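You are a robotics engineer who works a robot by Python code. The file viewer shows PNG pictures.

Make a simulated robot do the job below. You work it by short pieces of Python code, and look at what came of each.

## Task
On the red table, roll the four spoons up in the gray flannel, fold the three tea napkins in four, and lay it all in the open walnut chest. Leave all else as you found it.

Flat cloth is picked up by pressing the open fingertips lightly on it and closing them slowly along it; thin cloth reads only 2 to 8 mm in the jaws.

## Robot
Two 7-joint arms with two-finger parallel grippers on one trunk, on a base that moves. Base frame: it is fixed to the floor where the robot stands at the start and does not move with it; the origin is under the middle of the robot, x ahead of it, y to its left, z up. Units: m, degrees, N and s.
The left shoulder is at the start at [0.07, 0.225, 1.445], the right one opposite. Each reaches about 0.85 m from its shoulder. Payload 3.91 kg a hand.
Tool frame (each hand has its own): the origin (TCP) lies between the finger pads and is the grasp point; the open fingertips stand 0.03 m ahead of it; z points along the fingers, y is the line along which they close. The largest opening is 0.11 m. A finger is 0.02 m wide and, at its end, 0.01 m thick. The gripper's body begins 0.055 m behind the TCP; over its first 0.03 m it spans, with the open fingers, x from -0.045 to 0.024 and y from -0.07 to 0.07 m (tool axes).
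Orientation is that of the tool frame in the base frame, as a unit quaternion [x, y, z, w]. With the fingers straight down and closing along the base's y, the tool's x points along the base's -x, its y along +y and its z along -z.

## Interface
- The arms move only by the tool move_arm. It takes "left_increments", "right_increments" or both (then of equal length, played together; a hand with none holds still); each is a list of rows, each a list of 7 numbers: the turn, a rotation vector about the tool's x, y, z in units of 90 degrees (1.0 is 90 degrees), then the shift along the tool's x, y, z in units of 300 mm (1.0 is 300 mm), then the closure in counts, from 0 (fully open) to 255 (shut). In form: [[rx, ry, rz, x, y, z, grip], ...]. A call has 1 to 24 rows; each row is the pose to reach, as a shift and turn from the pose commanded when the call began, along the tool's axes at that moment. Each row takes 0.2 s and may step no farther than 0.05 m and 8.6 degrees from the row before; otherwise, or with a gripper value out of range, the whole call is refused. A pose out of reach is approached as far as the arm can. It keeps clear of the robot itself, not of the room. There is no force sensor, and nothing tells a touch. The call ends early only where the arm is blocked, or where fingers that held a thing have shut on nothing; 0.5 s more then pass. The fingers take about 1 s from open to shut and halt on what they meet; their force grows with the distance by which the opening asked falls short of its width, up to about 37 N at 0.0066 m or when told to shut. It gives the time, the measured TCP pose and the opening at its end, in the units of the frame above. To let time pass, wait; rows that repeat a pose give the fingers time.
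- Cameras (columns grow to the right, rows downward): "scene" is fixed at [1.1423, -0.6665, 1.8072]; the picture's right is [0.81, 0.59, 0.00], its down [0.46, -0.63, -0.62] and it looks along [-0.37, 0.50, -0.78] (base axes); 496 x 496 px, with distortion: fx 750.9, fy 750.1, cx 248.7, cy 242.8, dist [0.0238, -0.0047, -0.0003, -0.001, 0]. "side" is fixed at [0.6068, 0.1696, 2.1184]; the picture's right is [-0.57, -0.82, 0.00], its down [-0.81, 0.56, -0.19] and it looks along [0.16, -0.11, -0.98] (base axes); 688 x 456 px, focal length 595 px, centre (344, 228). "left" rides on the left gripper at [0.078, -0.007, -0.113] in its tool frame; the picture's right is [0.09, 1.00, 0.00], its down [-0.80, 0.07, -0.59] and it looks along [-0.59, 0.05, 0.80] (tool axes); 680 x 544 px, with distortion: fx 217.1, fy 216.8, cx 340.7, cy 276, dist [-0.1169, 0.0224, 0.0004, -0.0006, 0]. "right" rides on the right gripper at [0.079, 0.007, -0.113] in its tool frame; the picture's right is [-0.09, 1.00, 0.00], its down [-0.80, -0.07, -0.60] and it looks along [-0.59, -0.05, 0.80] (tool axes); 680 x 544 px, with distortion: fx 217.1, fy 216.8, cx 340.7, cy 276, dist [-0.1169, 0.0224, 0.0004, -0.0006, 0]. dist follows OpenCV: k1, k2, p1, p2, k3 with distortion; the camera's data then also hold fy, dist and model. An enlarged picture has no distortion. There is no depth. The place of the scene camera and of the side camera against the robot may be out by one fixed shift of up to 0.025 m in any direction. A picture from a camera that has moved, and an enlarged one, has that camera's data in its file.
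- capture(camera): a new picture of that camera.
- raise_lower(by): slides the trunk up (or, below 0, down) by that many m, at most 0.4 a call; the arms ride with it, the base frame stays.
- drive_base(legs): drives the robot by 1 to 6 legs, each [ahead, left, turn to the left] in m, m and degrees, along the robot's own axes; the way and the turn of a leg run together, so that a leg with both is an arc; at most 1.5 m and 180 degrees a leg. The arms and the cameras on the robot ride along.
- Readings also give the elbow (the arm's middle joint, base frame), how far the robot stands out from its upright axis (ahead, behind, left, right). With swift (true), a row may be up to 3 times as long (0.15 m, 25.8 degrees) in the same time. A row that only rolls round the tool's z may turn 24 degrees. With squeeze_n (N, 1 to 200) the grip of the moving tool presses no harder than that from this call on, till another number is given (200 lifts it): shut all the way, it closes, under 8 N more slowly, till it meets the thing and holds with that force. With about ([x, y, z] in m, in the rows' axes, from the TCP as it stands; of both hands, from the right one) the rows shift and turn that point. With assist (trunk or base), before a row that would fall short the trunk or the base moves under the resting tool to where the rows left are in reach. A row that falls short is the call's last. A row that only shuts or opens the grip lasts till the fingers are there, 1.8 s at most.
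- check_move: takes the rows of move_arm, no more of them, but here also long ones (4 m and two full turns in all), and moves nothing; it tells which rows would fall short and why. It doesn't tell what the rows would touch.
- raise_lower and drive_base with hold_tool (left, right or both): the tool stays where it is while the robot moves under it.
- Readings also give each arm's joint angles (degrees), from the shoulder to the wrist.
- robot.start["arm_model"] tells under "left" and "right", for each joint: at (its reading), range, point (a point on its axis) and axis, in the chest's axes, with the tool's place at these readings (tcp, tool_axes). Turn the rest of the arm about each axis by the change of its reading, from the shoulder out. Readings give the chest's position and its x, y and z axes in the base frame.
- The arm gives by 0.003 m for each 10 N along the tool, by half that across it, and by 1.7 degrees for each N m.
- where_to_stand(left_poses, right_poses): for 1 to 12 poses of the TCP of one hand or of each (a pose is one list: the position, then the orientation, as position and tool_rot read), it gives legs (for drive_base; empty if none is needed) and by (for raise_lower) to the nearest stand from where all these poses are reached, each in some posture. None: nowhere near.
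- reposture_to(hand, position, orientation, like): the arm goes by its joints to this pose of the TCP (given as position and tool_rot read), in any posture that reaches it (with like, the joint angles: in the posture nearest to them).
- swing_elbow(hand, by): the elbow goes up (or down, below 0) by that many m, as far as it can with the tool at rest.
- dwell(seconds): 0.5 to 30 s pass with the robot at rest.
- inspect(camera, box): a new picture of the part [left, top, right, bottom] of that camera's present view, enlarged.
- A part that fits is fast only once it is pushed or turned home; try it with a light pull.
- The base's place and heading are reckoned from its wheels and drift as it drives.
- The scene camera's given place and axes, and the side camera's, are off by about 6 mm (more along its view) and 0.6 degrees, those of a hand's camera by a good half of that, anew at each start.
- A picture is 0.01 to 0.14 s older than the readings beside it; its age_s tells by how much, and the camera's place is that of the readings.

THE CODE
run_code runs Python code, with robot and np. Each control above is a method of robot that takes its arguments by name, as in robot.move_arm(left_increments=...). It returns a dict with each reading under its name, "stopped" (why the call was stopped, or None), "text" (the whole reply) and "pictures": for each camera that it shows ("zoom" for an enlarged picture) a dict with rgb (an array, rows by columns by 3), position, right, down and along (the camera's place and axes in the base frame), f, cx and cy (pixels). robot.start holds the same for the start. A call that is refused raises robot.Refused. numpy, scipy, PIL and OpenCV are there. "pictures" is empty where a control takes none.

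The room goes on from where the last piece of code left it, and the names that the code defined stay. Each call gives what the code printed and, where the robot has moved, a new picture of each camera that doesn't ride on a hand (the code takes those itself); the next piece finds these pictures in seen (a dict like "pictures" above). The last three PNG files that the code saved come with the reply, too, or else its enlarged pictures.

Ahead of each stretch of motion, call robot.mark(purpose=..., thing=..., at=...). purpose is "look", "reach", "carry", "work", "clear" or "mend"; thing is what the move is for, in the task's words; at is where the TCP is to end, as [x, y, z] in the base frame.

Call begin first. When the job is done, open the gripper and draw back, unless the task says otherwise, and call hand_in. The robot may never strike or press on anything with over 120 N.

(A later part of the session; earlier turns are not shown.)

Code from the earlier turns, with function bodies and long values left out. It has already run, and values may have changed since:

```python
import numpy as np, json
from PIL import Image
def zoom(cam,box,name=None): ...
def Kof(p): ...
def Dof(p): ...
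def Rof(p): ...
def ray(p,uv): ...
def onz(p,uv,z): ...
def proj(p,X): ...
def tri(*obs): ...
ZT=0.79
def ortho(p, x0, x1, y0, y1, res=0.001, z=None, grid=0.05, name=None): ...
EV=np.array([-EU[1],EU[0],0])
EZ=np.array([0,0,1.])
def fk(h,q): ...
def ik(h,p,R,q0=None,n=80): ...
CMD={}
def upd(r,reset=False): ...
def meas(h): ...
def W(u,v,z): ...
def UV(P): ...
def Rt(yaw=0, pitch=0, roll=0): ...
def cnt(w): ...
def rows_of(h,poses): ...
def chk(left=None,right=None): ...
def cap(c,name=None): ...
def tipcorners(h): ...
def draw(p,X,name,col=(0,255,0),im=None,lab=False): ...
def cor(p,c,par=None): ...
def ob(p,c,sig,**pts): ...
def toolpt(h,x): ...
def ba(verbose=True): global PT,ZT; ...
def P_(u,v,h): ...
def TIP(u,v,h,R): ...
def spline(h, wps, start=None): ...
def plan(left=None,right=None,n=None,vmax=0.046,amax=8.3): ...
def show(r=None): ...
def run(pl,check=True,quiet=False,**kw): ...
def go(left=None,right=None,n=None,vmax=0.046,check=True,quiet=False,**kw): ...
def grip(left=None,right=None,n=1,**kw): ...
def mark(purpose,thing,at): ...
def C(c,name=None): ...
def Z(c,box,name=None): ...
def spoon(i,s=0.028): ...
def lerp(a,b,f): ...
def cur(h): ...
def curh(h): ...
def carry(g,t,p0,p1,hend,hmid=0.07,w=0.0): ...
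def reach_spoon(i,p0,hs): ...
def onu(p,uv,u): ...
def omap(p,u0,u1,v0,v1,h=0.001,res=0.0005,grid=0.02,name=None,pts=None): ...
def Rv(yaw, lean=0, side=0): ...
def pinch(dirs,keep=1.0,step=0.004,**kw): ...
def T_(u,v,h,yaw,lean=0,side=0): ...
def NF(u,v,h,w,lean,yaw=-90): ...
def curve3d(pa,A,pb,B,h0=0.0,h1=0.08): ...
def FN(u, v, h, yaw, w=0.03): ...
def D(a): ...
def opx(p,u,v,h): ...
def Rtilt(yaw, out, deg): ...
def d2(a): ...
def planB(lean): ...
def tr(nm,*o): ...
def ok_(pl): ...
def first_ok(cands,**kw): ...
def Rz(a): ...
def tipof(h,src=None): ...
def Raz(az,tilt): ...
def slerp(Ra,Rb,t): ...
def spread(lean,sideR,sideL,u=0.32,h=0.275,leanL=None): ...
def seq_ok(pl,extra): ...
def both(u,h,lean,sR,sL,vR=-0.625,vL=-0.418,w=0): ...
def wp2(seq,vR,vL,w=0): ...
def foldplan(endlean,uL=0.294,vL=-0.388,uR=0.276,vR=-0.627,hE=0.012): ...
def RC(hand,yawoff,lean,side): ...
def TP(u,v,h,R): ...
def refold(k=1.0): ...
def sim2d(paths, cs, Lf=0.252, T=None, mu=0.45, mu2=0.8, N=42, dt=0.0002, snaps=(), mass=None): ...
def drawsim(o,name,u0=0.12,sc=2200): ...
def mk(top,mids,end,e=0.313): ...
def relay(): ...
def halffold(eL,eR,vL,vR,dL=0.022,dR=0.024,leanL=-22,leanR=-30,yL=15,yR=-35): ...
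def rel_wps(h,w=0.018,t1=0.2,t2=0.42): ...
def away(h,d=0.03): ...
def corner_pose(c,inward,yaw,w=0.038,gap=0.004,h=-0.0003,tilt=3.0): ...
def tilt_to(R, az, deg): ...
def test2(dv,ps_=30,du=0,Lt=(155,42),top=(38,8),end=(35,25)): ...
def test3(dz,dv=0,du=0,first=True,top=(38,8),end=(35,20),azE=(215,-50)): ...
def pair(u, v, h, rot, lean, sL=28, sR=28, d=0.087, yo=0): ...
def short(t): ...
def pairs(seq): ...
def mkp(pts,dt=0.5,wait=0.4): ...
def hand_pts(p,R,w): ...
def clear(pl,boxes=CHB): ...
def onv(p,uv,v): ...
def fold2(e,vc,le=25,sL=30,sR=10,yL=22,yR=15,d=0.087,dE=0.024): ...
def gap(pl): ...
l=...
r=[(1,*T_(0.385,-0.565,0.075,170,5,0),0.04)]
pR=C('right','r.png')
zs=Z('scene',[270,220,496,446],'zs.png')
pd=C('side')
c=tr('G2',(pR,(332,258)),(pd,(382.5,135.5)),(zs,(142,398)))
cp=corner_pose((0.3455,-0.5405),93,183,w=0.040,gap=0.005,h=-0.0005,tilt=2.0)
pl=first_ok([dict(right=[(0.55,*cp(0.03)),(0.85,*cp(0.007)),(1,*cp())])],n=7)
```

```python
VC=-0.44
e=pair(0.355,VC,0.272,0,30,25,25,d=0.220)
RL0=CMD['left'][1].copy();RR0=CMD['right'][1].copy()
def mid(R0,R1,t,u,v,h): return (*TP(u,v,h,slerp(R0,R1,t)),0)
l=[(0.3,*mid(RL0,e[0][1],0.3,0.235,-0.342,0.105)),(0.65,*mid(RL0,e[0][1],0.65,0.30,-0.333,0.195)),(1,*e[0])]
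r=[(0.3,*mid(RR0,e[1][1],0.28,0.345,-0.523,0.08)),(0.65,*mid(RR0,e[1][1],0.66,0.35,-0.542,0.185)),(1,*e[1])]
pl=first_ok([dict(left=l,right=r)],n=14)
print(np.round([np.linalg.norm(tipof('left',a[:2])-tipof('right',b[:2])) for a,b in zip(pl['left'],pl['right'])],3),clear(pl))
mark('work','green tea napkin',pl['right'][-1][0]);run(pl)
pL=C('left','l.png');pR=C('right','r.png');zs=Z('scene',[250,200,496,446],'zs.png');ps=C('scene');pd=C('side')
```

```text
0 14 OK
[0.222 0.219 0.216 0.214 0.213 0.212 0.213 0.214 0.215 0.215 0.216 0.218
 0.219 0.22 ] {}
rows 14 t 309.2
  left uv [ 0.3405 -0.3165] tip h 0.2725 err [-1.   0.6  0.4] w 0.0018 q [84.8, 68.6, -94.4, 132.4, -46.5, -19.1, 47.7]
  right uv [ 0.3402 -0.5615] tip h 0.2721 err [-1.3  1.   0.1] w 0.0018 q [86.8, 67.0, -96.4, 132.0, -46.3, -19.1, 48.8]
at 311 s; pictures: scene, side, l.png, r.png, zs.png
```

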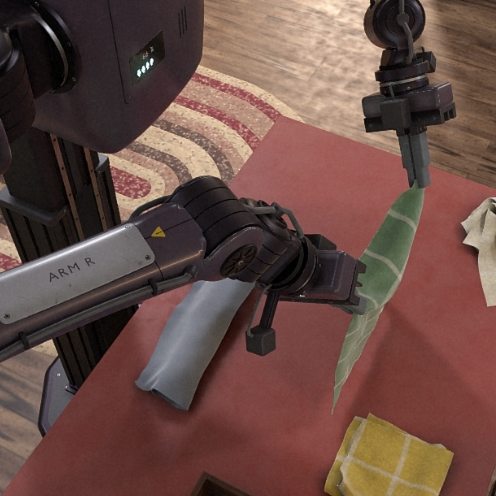

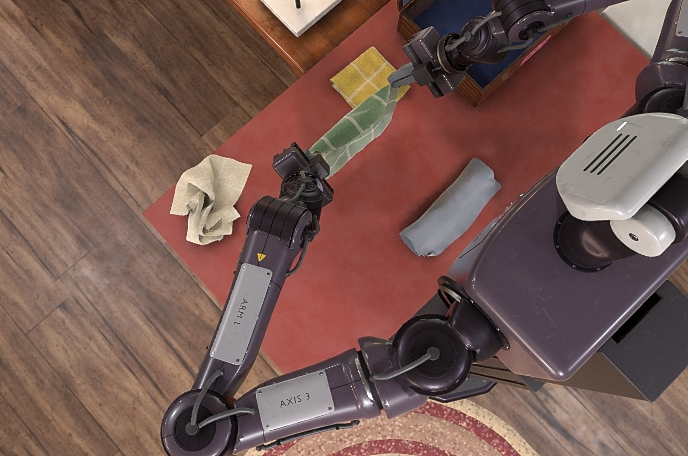

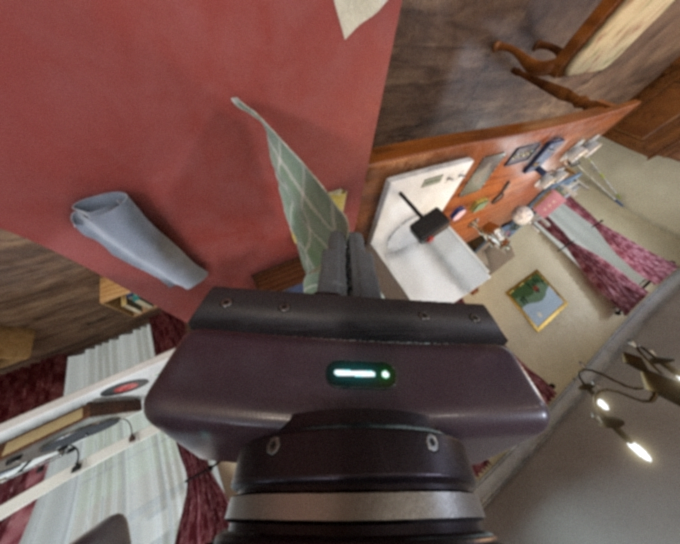

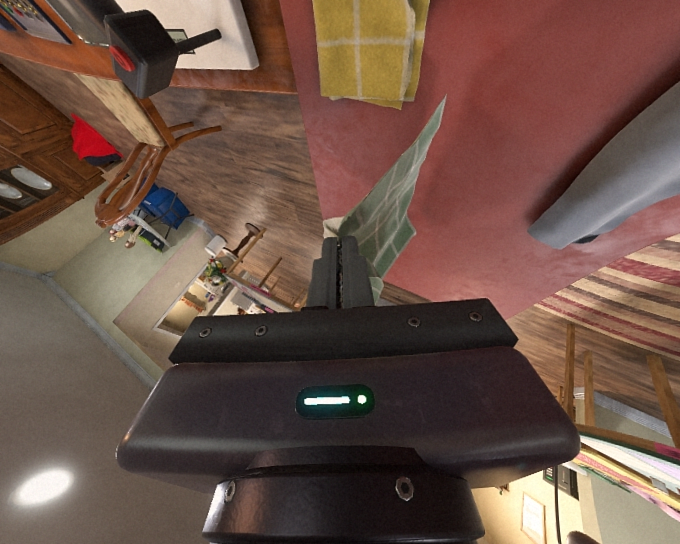

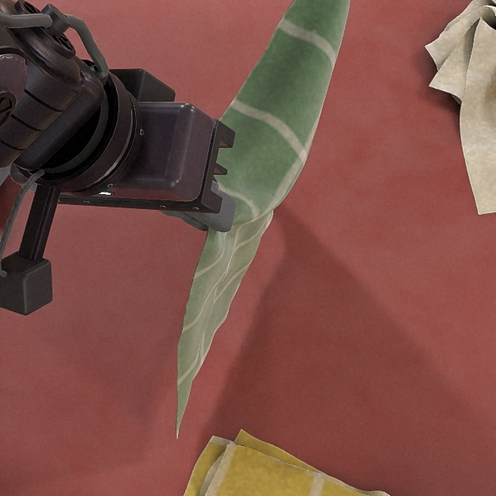

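```python
tr('BR',(zs,(177,438)),(pR,(445,95)));tr('BL',(pL,(232,99)),(pR,(416,234)))
zl=Z('left',[215,80,365,260],'zl.png');zr=Z('right',[320,80,470,300],'zr.png');zd=Z('side',[305,75,415,190],'zd.png')
```

```text
BR [ 0.3522 -0.5376 -0.0575] [0.0043, 0.0043]
BL [ 0.3256 -0.3125  0.0279] [0.0032, 0.0032]
at 311 s; pictures: zl.png, zr.png, zd.png
```

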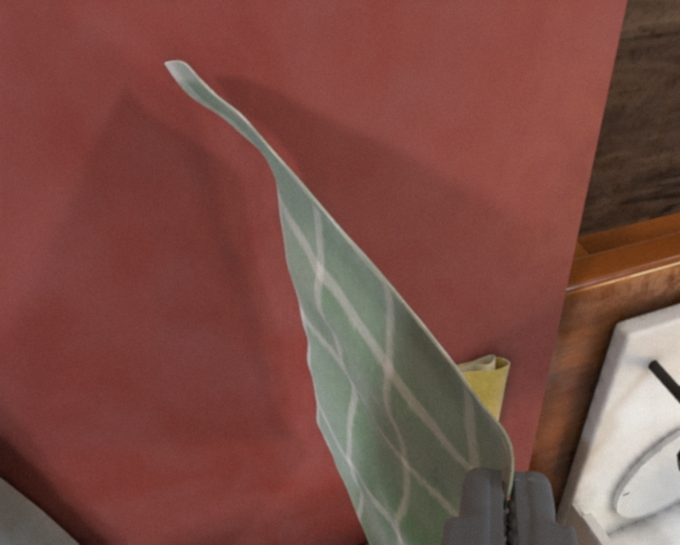

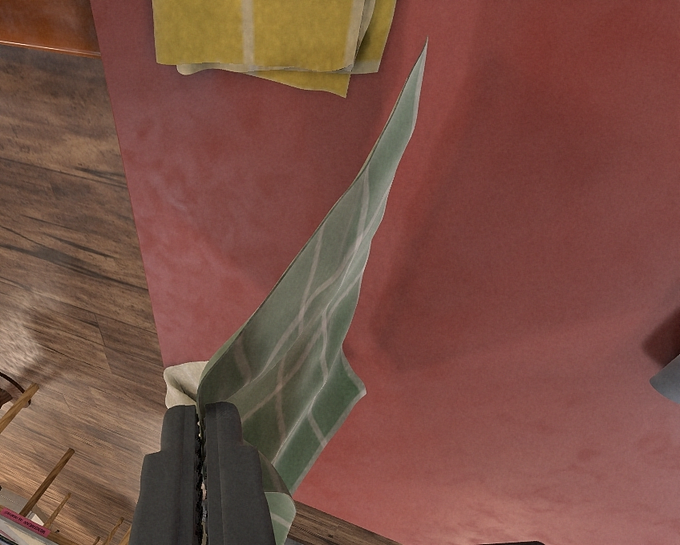

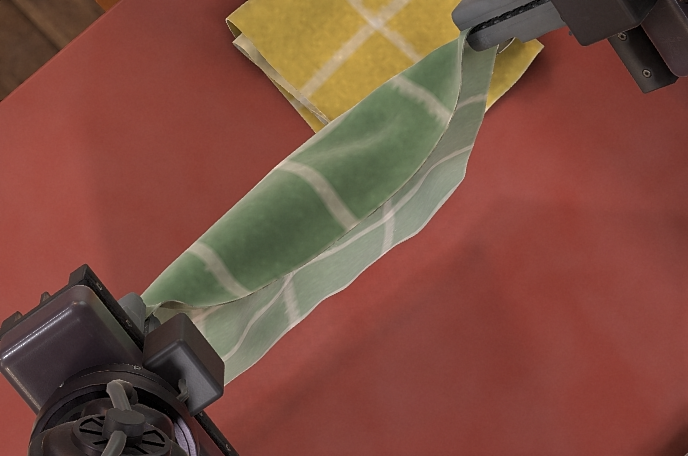

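```python
rows=[(0.378,0.272,30),(0.352,0.266,28),(0.308,0.247,25),(0.272,0.226,22),(0.256,0.205,20),(0.245,0.188,19)]
P=[pair(u,VC,h,0,ln,25,25,d=0.222) for u,h,ln in rows];pl=dict(left=[p[0] for p in P],right=[p[1] for p in P]);print(ok_(pl))
mark('work','green tea napkin',pl['right'][-1][0]);run(pl)
pL=C('left','l.png');pR=C('right','r.png');ps=C('scene');pd=C('side')
```

```text
OK
rows 6 t 313.6
  left uv [ 0.236  -0.3161] tip h 0.1883 err [-0.2  0.2  0.2] w 0.0018 q [74.2, 73.2, -103.4, 139.2, -39.3, -25.1, 44.1]
  right uv [ 0.2348 -0.5625] tip h 0.1882 err [-1.5  0.9  0.1] w 0.0018 q [76.6, 71.5, -105.8, 139.0, -39.2, -25.4, 45.4]
at 314 s; pictures: scene, side, l.png, r.png
```

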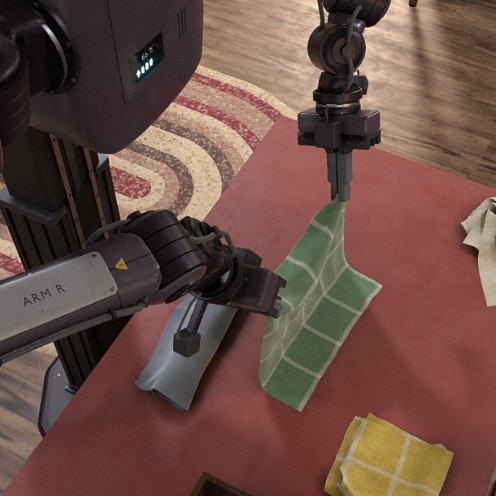

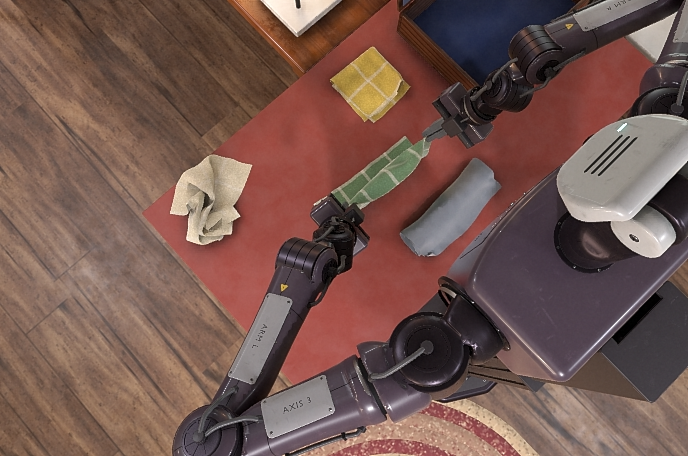

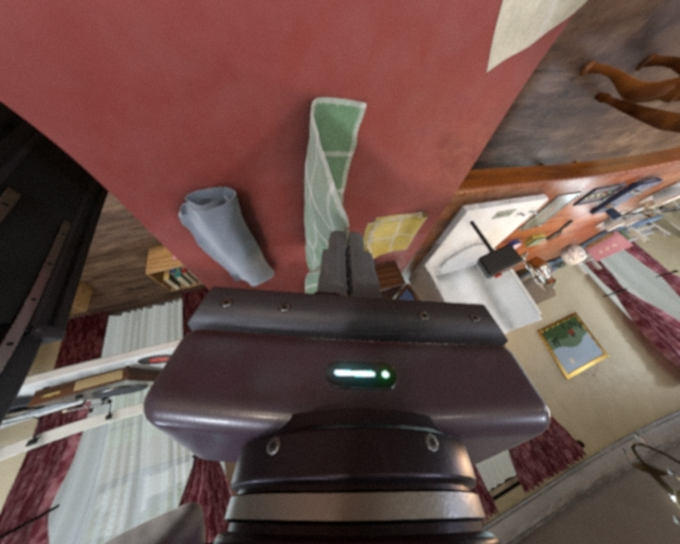

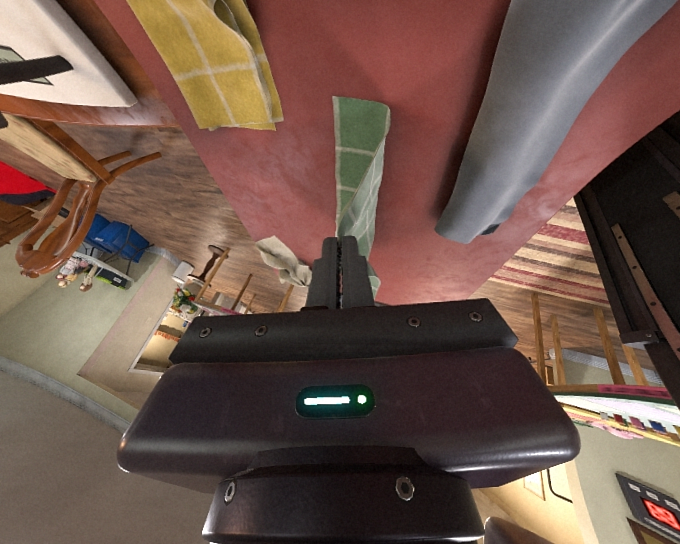

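```python
BL=tr('BL',(ps,(382,286)),(pL,(366,103)));BR=tr('BR',(ps,(300,411)),(pR,(332,96)),(pd,(404.5,135.5)))
print(np.linalg.norm(BL-BR))
zs=Z('scene',[240,190,400,420],'zs.png');zd=Z('side',[320,125,440,220],'zd.png')
```

```text
BL [ 0.3318 -0.3099 -0.001 ] [0.0, 0.0]
BR [ 0.3093 -0.579   0.0034] [0.0017, 0.001, 0.0014]
0.2700778036048131
at 314 s; pictures: zs.png, zd.png
```

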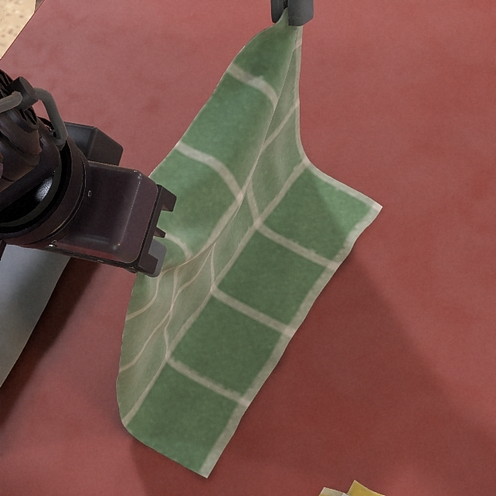

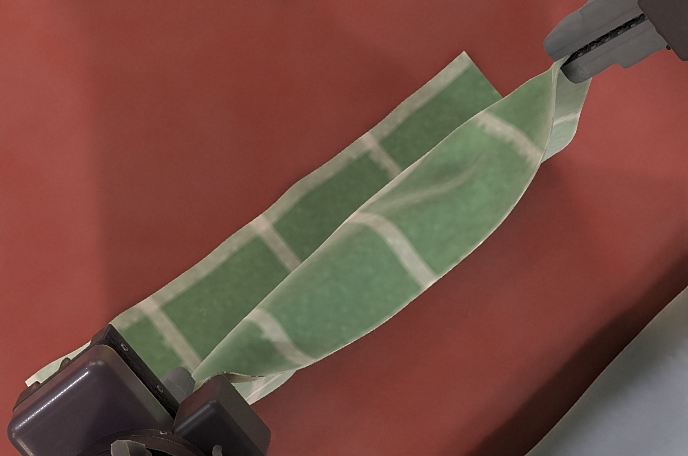

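```python
def fold1(BL,BR,side=40,leanE=-26,yo=30,d=0.225,dE=0.025,topl=5):
    c=(BL[:2]+BR[:2])/2;q=BL[:2]-BR[:2];rot=np.degrees(np.arctan2(q[1],q[0]))-90;n=d2(rot)
    S=[(0.16,-0.105,0.152,12,0.5,0),(0.32,-0.127,0.113,topl,1,0),(0.49,-0.103,0.077,leanE*0.45,1,0.1),(0.66,-0.074,0.047,leanE*0.8,0.9,0.35),(0.84,-0.046,0.024,leanE,0.3,0.75),(1,-dE,0.012,leanE,-0.5,1)]
    return pairs([(t,pair(*(c+n*x),h,rot,ln,*[25+(side-25)*g]*2,d=d,yo=-yo*y)) for t,x,h,ln,g,y in S])
RB={'roll':[(0.05,0.16),(-0.67,-0.40),(0,0.045)],'yellow':[(0.38,0.53),(-0.68,-0.53),(0,0.035)],'beige':[(0.42,0.58),(-0.28,-0.05),(0,0.04)],'table':[(0,0.58),(-1.14,0),(-0.1,0)]}
pl=first_ok([fold1(BL,BR),fold1(BL,BR,leanE=-20),fold1(BL,BR,side=35,leanE=-20,topl=10)],n=15)
print(clear(pl,RB),clear(pl))
```

```text
0 15 OK
{('left', 'table'): (0.0049, 14), ('left', 'beige'): (0.0322, 14), ('right', 'roll'): (0.0457, 6), ('right', 'table'): (0.0049, 14), ('right', 'yellow'): (0.0285, 14)} {('right', 'left wall'): (0.0177, 10), ('right', 'near wall'): (0.0177, 10)}
at 314 s; pictures: scene, side
```

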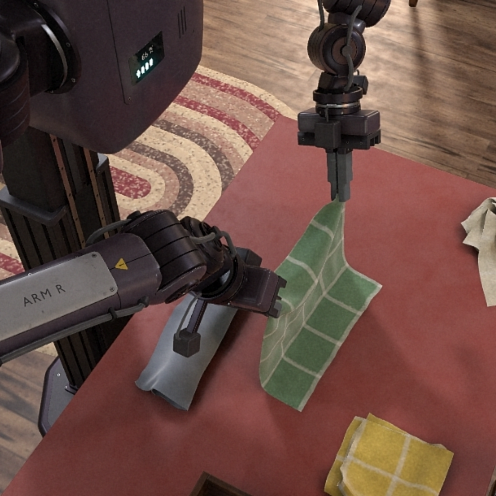

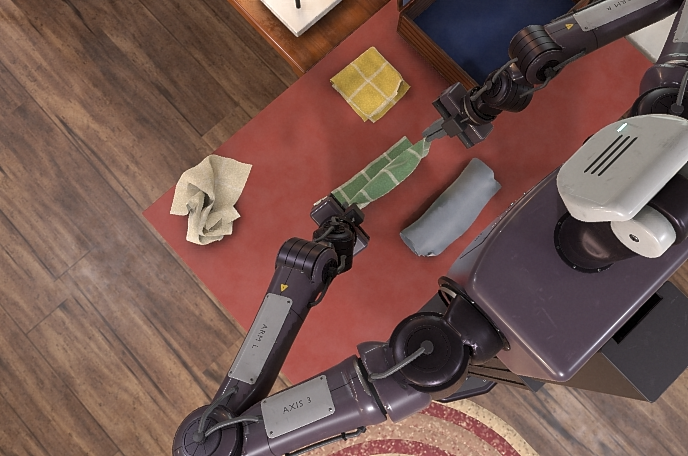

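```python
mark('work','green tea napkin',pl['right'][-1][0]);PLf=pl
run({h:o[:8] for h,o in pl.items()})
zs=Z('scene',[220,220,420,440],'zs.png');zd=Z('side',[320,125,450,245],'zd.png');pR=C('right','r.png')
```

```text
rows 8 t 316.4
  left uv [ 0.2406 -0.3047] tip h 0.0689 err [0.2 0.4 0.3] w 0.0018 q [66.2, 57.8, -109.3, 102.6, -36.9, 18.1, 45.0]
  right uv [ 0.2187 -0.5672] tip h 0.0684 err [ 0.2  1.3 -0.3] w 0.0018 q [64.2, 61.8, -112.1, 109.7, -27.8, 10.7, 52.1]
at 316 s; pictures: scene, side, zs.png, zd.png, r.png
```

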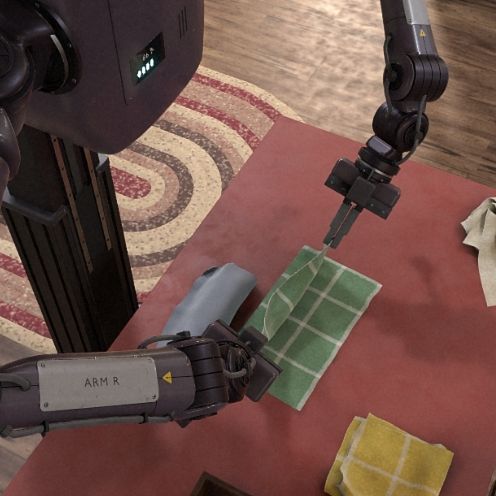

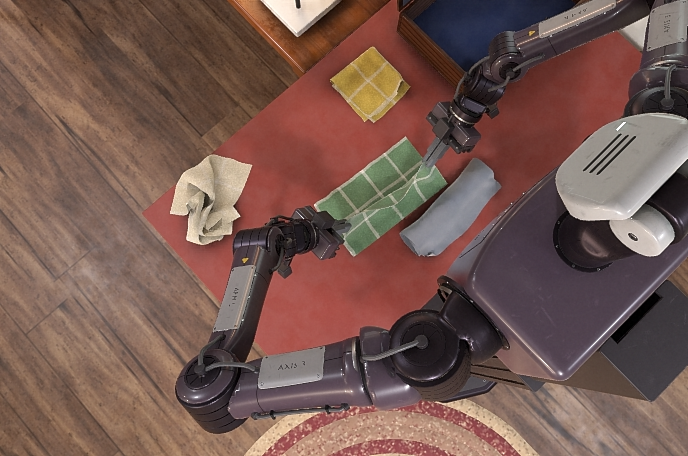

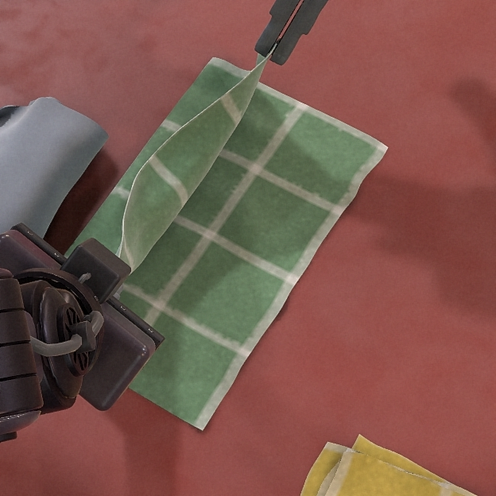

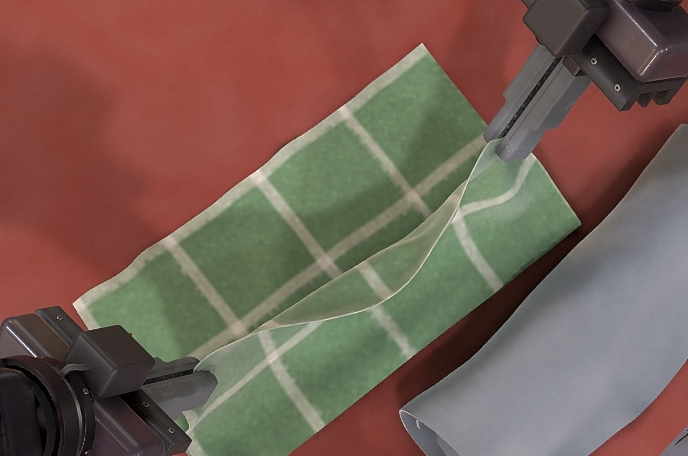

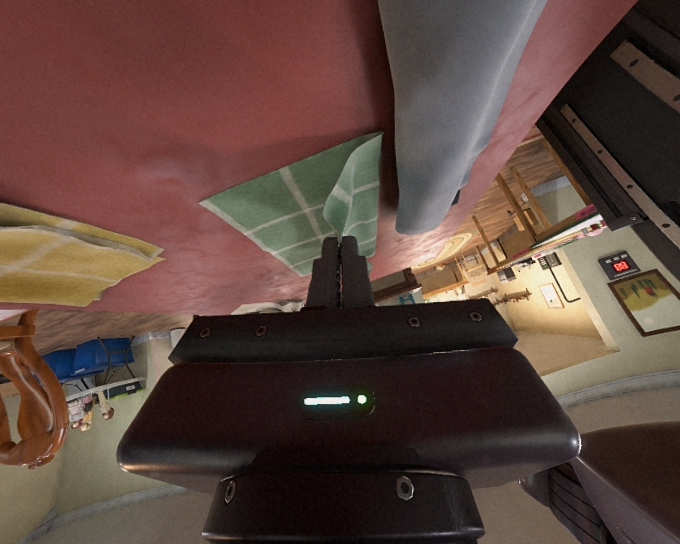

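```python
def fold1b(BL,BR,side=42,leanE=-30,yo=25,d=0.231,dE=0.024):
    c=(BL[:2]+BR[:2])/2;q=BL[:2]-BR[:2];rot=np.degrees(np.arctan2(q[1],q[0]))-90;n=d2(rot)
    S=[(0.33,-0.072,0.045,leanE*0.85,1,0.15),(0.68,-0.045,0.024,leanE,0.7,0.5),(1,-dE,0.013,leanE,-0.1,1)]
    return pairs([(t,pair(*(c+n*x),h,rot,ln,*[25+(side-25)*g]*2,d=d,yo=-yo*y)) for t,x,h,ln,g,y in S])
pl=first_ok([fold1b(BL,BR),fold1b(BL,BR,leanE=-25)],n=8);c=clear(pl);print(clear(pl,RB),c)
if all(v[0]>0.008 for v in c.values()):
    run(pl)
    zd=Z('side',[310,115,450,240],'zd.png');pR=C('right','r.png');zs=Z('scene',[220,220,420,440],'zs.png')
```

```text
0 8 OK
{('left', 'table'): (0.0046, 7), ('left', 'beige'): (0.0238, 7), ('right', 'table'): (0.0046, 7), ('right', 'yellow'): (0.0206, 7)} {('right', 'left wall'): (0.0, 3), ('right', 'near wall'): (0.0028, 4)}
at 316 s; pictures: scene, side
```

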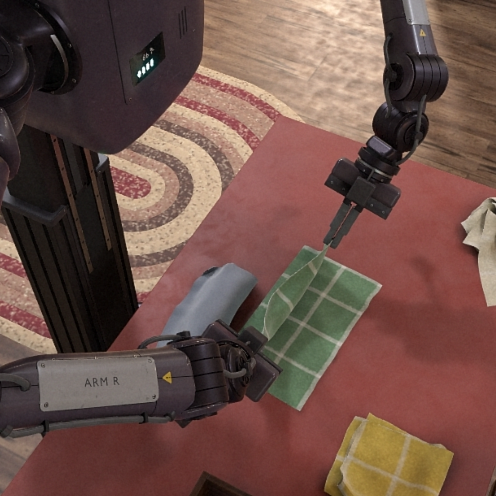

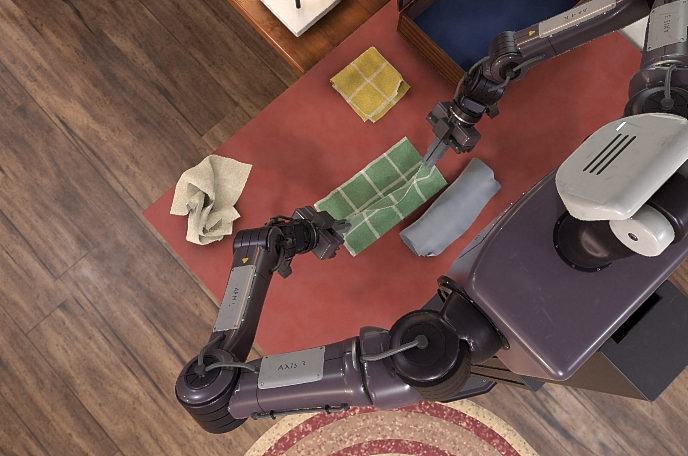

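```python
def fold1b(BL,BR,sR=(35,25,14),sL=(44,40,24),leanE=-30,yo=25,d=0.231,dE=0.024):
    c=(BL[:2]+BR[:2])/2;q=BL[:2]-BR[:2];rot=np.degrees(np.arctan2(q[1],q[0]))-90;n=d2(rot)
    S=[(0.33,-0.072,0.046,leanE*0.85,0.15),(0.68,-0.045,0.025,leanE,0.5),(1,-dE,0.012,leanE,1)]
    return pairs([(t,pair(*(c+n*x),h,rot,ln,sL[i],sR[i],d=d,yo=-yo*y)) for i,(t,x,h,ln,y) in enumerate(S)])
pl=first_ok([fold1b(BL,BR)],n=8);c=clear(pl);print(clear(pl,RB),c)
if all(v[0]>0.012 for v in c.values()):
    run(pl)
    zd=Z('side',[310,115,450,240],'zd.png');pR=C('right','r.png');zs=Z('scene',[220,220,420,440],'zs.png')
```

```text
0 8 OK
{('left', 'table'): (0.0035, 7), ('left', 'beige'): (0.0231, 7), ('right', 'table'): (0.0049, 7), ('right', 'yellow'): (0.0177, 7)} {('right', 'left wall'): (0.019, 2), ('right', 'near wall'): (0.0221, 2)}
rows 8 t 318.5
  left uv [ 0.3157 -0.3105] tip h 0.0121 err [0.7 0.8 0.1] w 0.0018 q [64.1, 37.8, -106.5, 73.9, -47.5, 26.3, 63.1]
  right uv [ 0.2963 -0.5701] tip h 0.0115 err [ 0.1  1.  -0.5] w 0.0018 q [67.6, 37.3, -111.0, 79.8, -47.8, 20.5, 75.6]
at 318 s; pictures: scene, side, zd.png, r.png, zs.png
```

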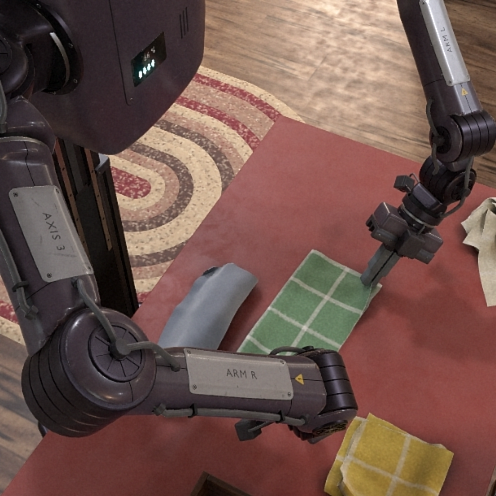

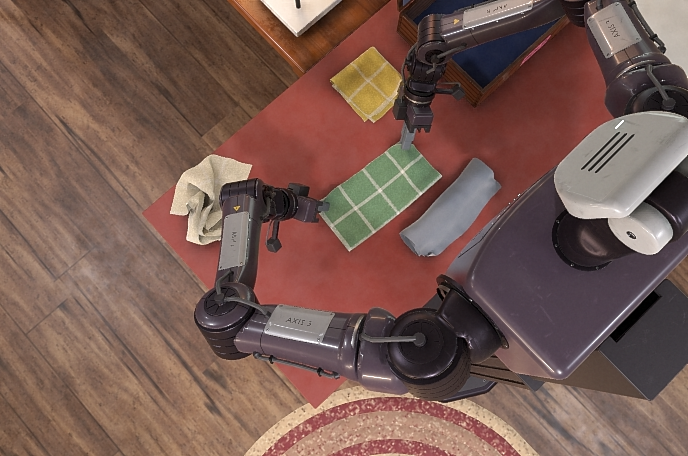

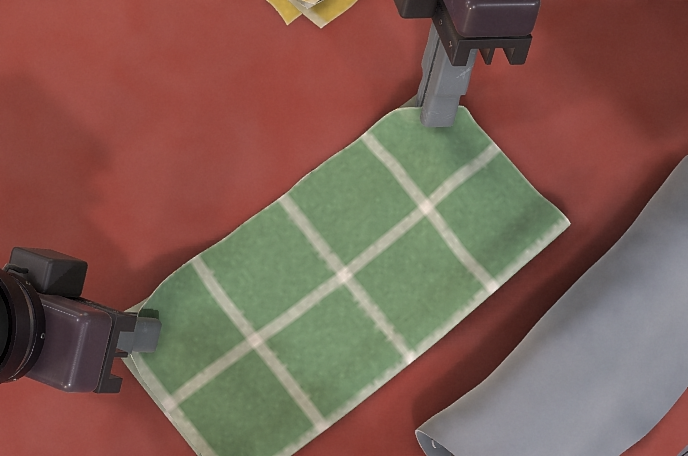

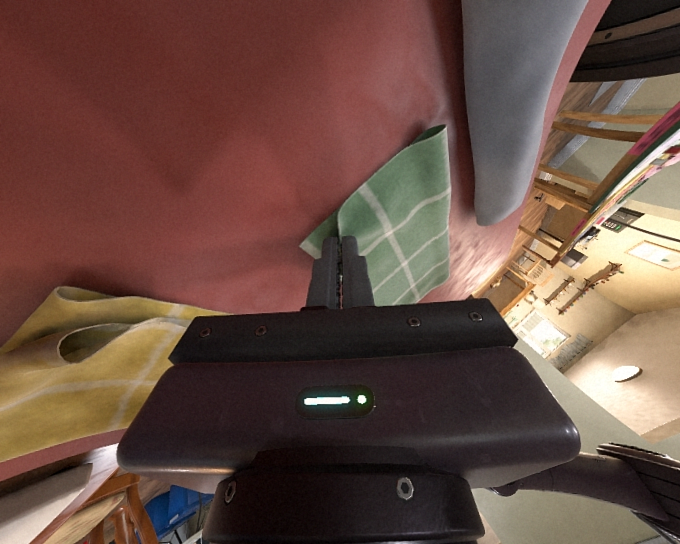

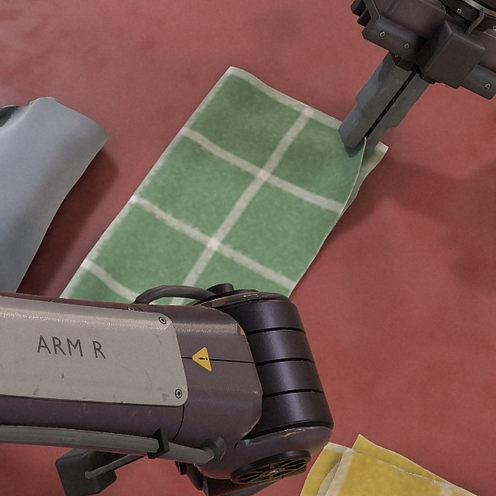

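```python
cN=UV(onz(zs,(231,67),ZT+0.006))[:2];print(cN)
mark('clear','green tea napkin',CMD['right'][0])
run({h:[(CMD[h][0]+EZ*0.001,CMD[h][1],0.016)] for h in('left','right')},quiet=True)
cpN=corner_pose(cN,-50,40)
l=[(0.17,*away('left',0.03),0.02),(0.58,*T_(0.36,-0.25,0.08,-135,0,-5),0.034),(1,*T_(0.365,-0.235,0.065,-205),0.038)]
r=[(0.17,*away('right',0.03),0.02),(0.58,*T_(0.26,-0.44,0.06,48,0,5),0.036),(0.88,*cpN(0.036)),(1,*cpN(0.024))]
pl=first_ok([dict(left=l,right=r)],n=12);print(clear(pl),clear(pl,RB))
if pl:
    mark('reach','green tea napkin',pl['right'][-1][0]);run(pl)
    pR=C('right','r.png');pL=C('left','l.png');ps=C('scene')
    pts=[cN,BL[:2]]
    a=omap(pR,0.16,0.26,-0.36,-0.26,h=0.006,res=0.00025,pts=pts);b=omap(pL,0.28,0.38,-0.36,-0.26,h=0.001,res=0.00025,pts=pts)
    Image.fromarray(np.hstack([a[:400,:400],b[:400,:400]])).save('m.png')
```

```text
[ 0.1993 -0.2992]
0 32 OK
{('right', 'left wall'): (0.0308, 2), ('right', 'near wall'): (0.0452, 1)} {('left', 'beige'): (0.0244, 0), ('left', 'table'): (0.0034, 0), ('right', 'yellow'): (0.0212, 0), ('right', 'table'): (0.0054, 0)}
rows 32 t 327.9
  left uv [ 0.3647 -0.2339] tip h 0.0655 err [-0.4  1.1  0.5] w 0.0367 q [88.2, 36.9, -124.1, 91.9, -54.6, -2.8, -60.1]
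  right uv [ 0.2075 -0.3075] tip h 0.0235 err [-0.7  1.9 -0.5] w 0.0377 q [63.6, -15.4, -109.6, 70.0, -72.0, -22.0, 136.6]
at 328 s; pictures: scene, side, r.png, l.png, m.png
```

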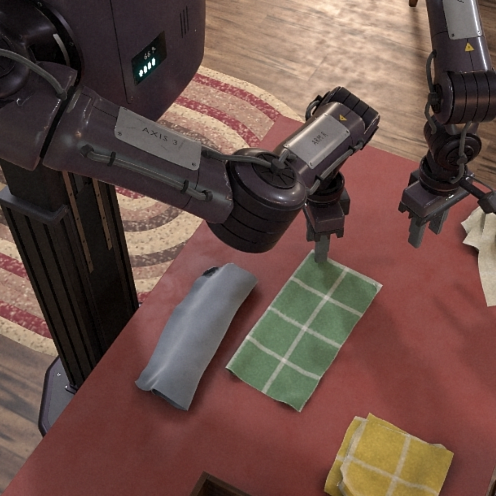

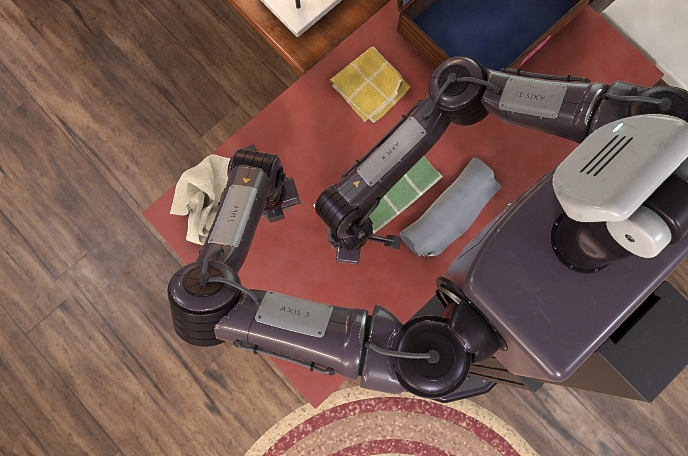

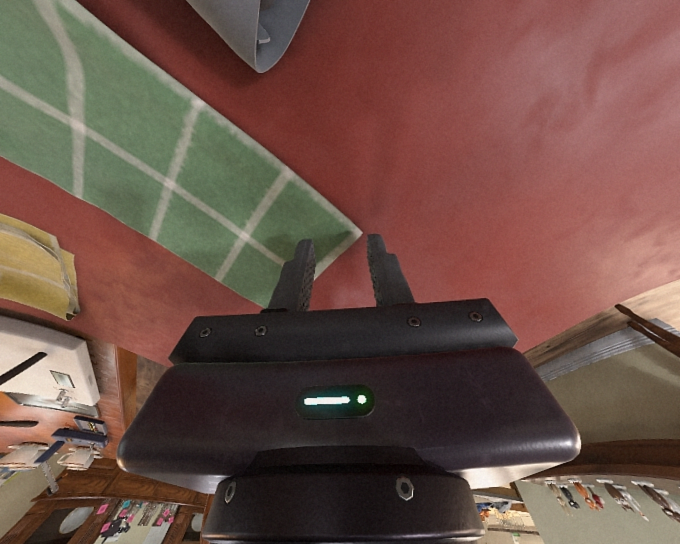

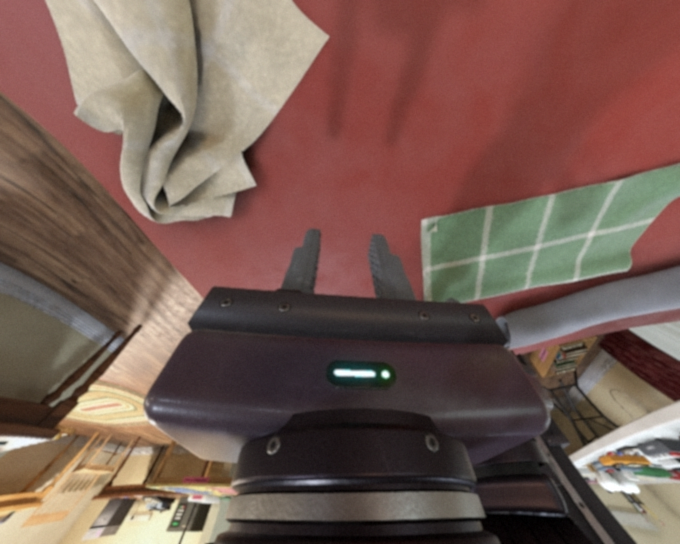

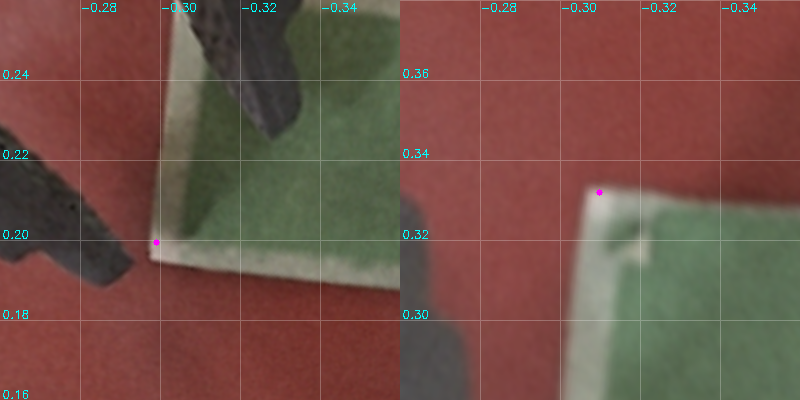

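```python
pBe=pL
CMD['right']=(CMD['right'][0]+0.0013*EV,CMD['right'][1]);CMD['left']=(CMD['left'][0]+0.0006*EV,CMD['left'][1])
cpN=corner_pose((0.195,-0.2975),-50,40,h=0.0)
pl=plan(right=[(0.6,*cpN(0.008)),(1,*cpN())],n=3);run(pl,quiet=True)
mark('work','green tea napkin',CMD['right'][0]);pinch({'right':D(-50)},keep=0.9)
zr=Z('right',[270,170,420,300],'zr.png')
pL=C('left');ps=C('scene');zl=Z('left',[390,190,470,254],'zl.png')
```

```text
rows 10 t 331.5
  left uv [ 0.3645 -0.2339] tip h 0.0656 err [-0.5  0.5  0.6] w 0.0367 q [88.2, 36.9, -124.1, 91.8, -54.6, -2.8, -60.1]
  right uv [ 0.2122 -0.3182] tip h 0.0012 err [-1.5  1.1  1.2] w 0.0022 q [61.8, -14.0, -111.2, 68.1, -68.7, -22.6, 133.4]
at 332 s; pictures: scene, side, zr.png, zl.png
```

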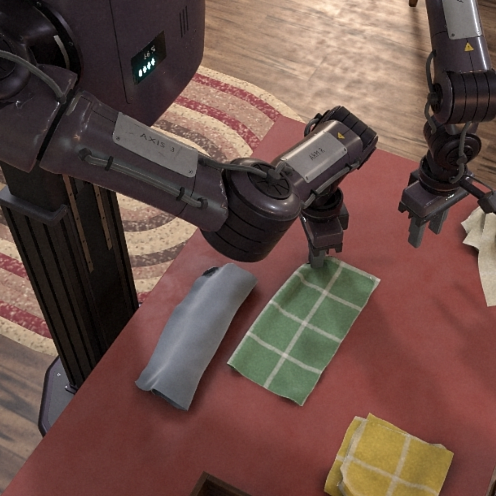

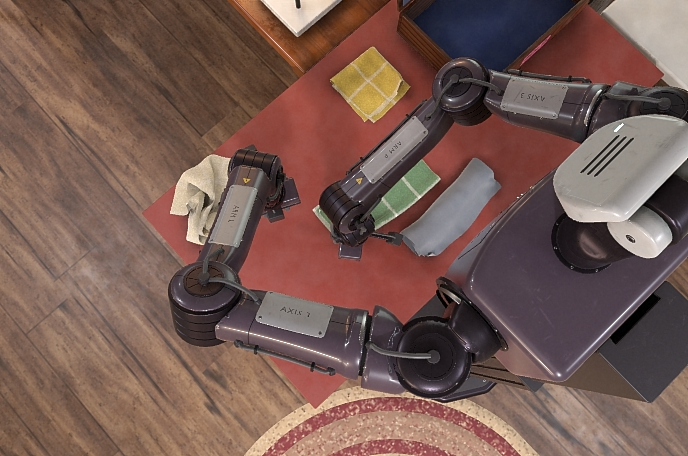

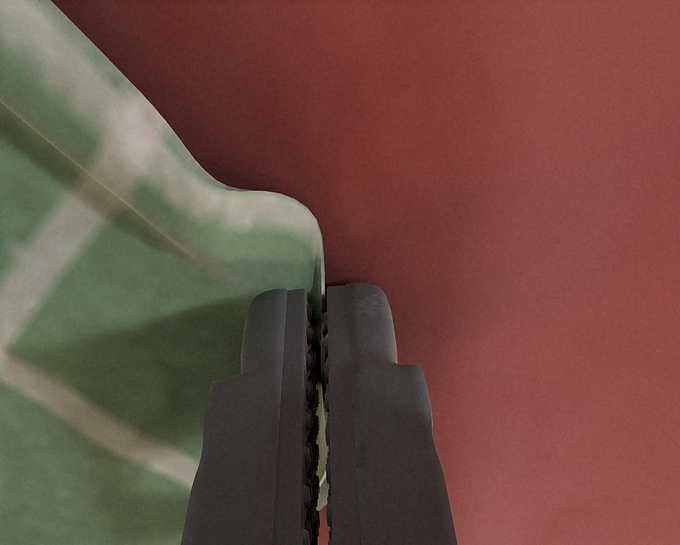

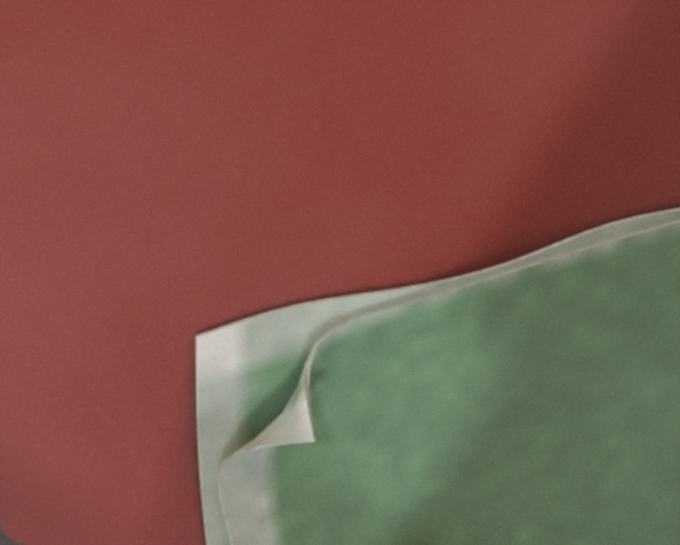

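```python
c=UV(onz(zl,(195,336),ZT+0.001))[:2];print(c)
cpF=corner_pose(c-np.array([0.004,0]),-134,-224)
t0=tipof('right');RT_=tilt_to(Rt(34),195,40)
r=[(0.65,*TP(t0[0]+0.002,t0[1],0.014,RT_),0),(1,*TP(t0[0]+0.002,t0[1],0.014,RT_),0)]
l=[(0.4,*T_(0.355,-0.253,0.06,-212),0.038),(0.85,*cpF(0.042)),(1,*cpF(0.03))]
pl=first_ok([dict(left=l,right=r)],n=8)
if pl:
    print(clear(pl,RB),gap(pl))
    if clear(pl,RB).get(('right','roll'),(1,))[0]>0.005:
        mark('reach','green tea napkin',pl['left'][-1][0]);run(pl)
        zs=Z('scene',[340,245,410,315],'zs.png');zl=Z('left',[290,190,400,278],'zl.png')
```

```text
[ 0.3248 -0.2985]
0 10 OK
{('left', 'beige'): (0.0421, 0), ('left', 'table'): (0.0285, 9), ('right', 'table'): (0.0, 0), ('right', 'roll'): (0.005, 9)} [0.056 0.068 0.076 0.08  0.077 0.065 0.049 0.037 0.033 0.03 ]
at 332 s; pictures: scene, side
```

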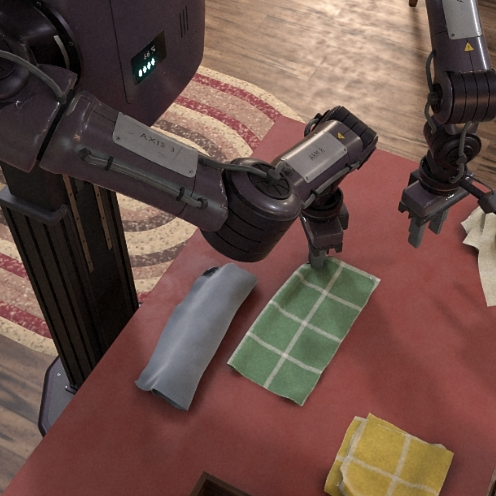

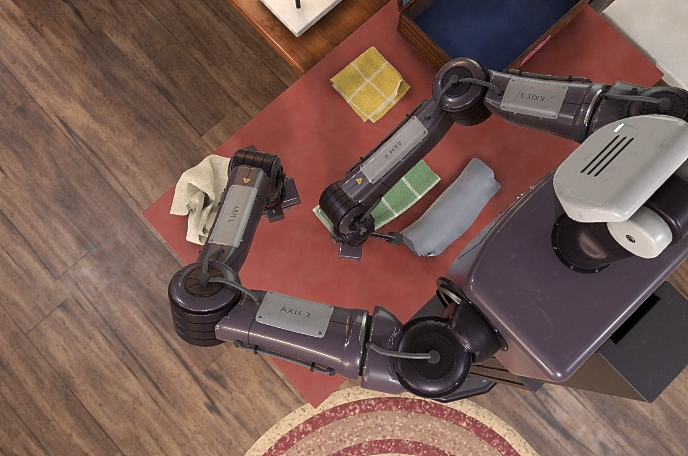

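```python
RT_=tilt_to(Rt(30),186,37)
r=[(0.2,*TP(t0[0],t0[1],0.007,slerp(CMD['right'][1],RT_,0.25)),0),(0.65,*TP(t0[0]+0.002,t0[1],0.015,RT_),0),(1,*TP(t0[0]+0.002,t0[1],0.015,RT_),0)]
pl=first_ok([dict(left=l,right=r)],n=8)
if pl:
    print(clear(pl,RB),gap(pl),gap(dict(left=[cpF()],right=[pl['right'][-1]])))
    if clear(pl,RB).get(('right','roll'),(1,))[0]>0.01:
        mark('reach','green tea napkin',pl['left'][-1][0]);run(pl)
        zs=Z('scene',[340,245,410,315],'zs.png');zl=Z('left',[290,190,400,278],'zl.png')
```

```text
0 10 OK
{('left', 'beige'): (0.0421, 0), ('left', 'table'): (0.0285, 9), ('right', 'table'): (0.0022, 0), ('right', 'roll'): (0.0206, 6)} [0.051 0.058 0.064 0.07  0.069 0.059 0.042 0.03  0.026 0.025] [0.026]
rows 10 t 333.9
  left uv [ 0.3116 -0.3078] tip h 0.0307 err [0.1 0.4 0.7] w 0.0367 q [83.3, 28.4, -125.5, 94.6, -50.5, -6.0, -68.8]
  right uv [ 0.1979 -0.322 ] tip h 0.0150 err [-0.7  0.5 -0. ] w 0.002 q [49.4, -8.1, -113.9, 82.8, -58.5, -74.6, 143.9]
at 334 s; pictures: scene, side, zs.png, zl.png
```

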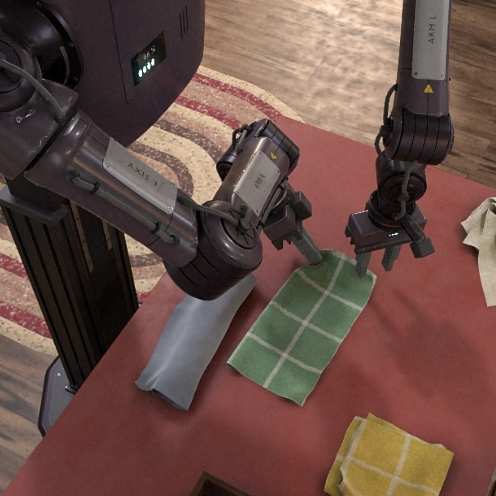

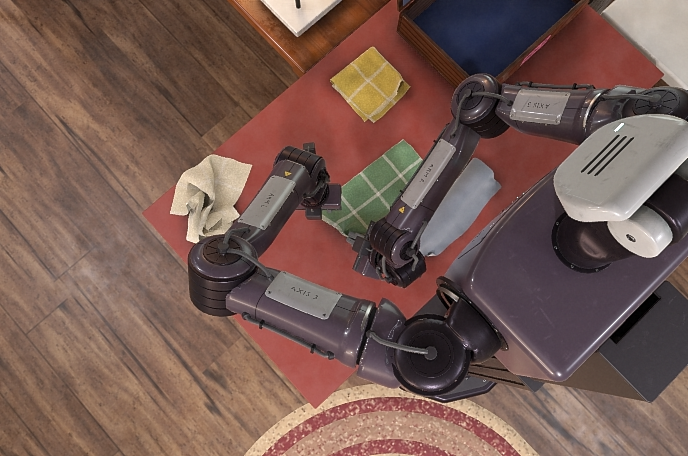

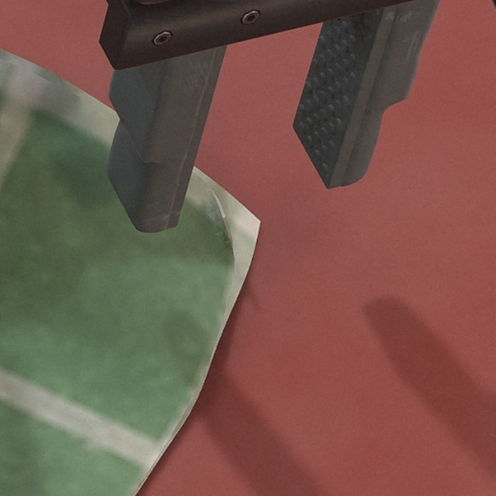

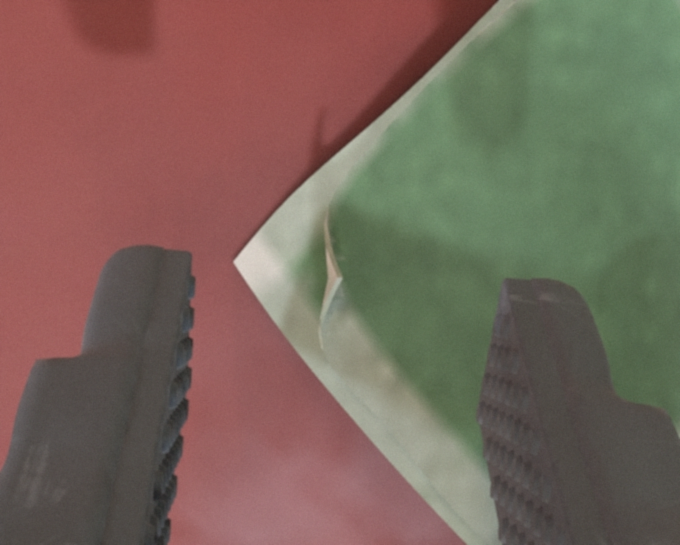

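```python
c=tr('far',(zl,(233,262)),(zs,(260,222)))
cpF=corner_pose(c[:2],-131,-221,w=0.040,gap=0.004)
print(tipof('left',cpF()[:2]))
if c[2]<0.02 and abs(c[0]-0.32)<0.012:
    pl=plan(left=[(0.55,*cpF(0.014)),(1,*cpF())],n=4);mark('reach','green tea napkin',pl['left'][-1][0]);run(pl,quiet=True)
    zl=Z('left',[280,180,420,292],'zl0.png')
    mark('work','green tea napkin',CMD['left'][0]);pinch({'left':D(-131)},keep=0.88)
    zl=Z('left',[280,180,420,292],'zl.png');zs=Z('scene',[280,230,400,350],'zs.png');print(tipof('left'),tipof('right'))
```

```text
far [ 0.3163 -0.2959  0.0002] [0.0006, 0.0006]
[ 0.3058 -0.308  -0.0003]
rows 10 t 337.5
  left uv [ 0.2971 -0.318 ] tip h 0.0014 err [0.6 0.8 1.7] w 0.0025 q [76.5, 27.3, -122.5, 91.5, -50.3, -10.2, -67.8]
  right uv [ 0.1978 -0.3221] tip h 0.0150 err [-0.8  0.3 -0. ] w 0.002 q [49.2, -7.8, -113.8, 82.9, -57.4, -74.8, 142.7]
[ 0.2954 -0.3199 -0.0003] [ 0.2165 -0.3207  0.015 ]
at 338 s; pictures: scene, side, zl0.png, zl.png, zs.png
```

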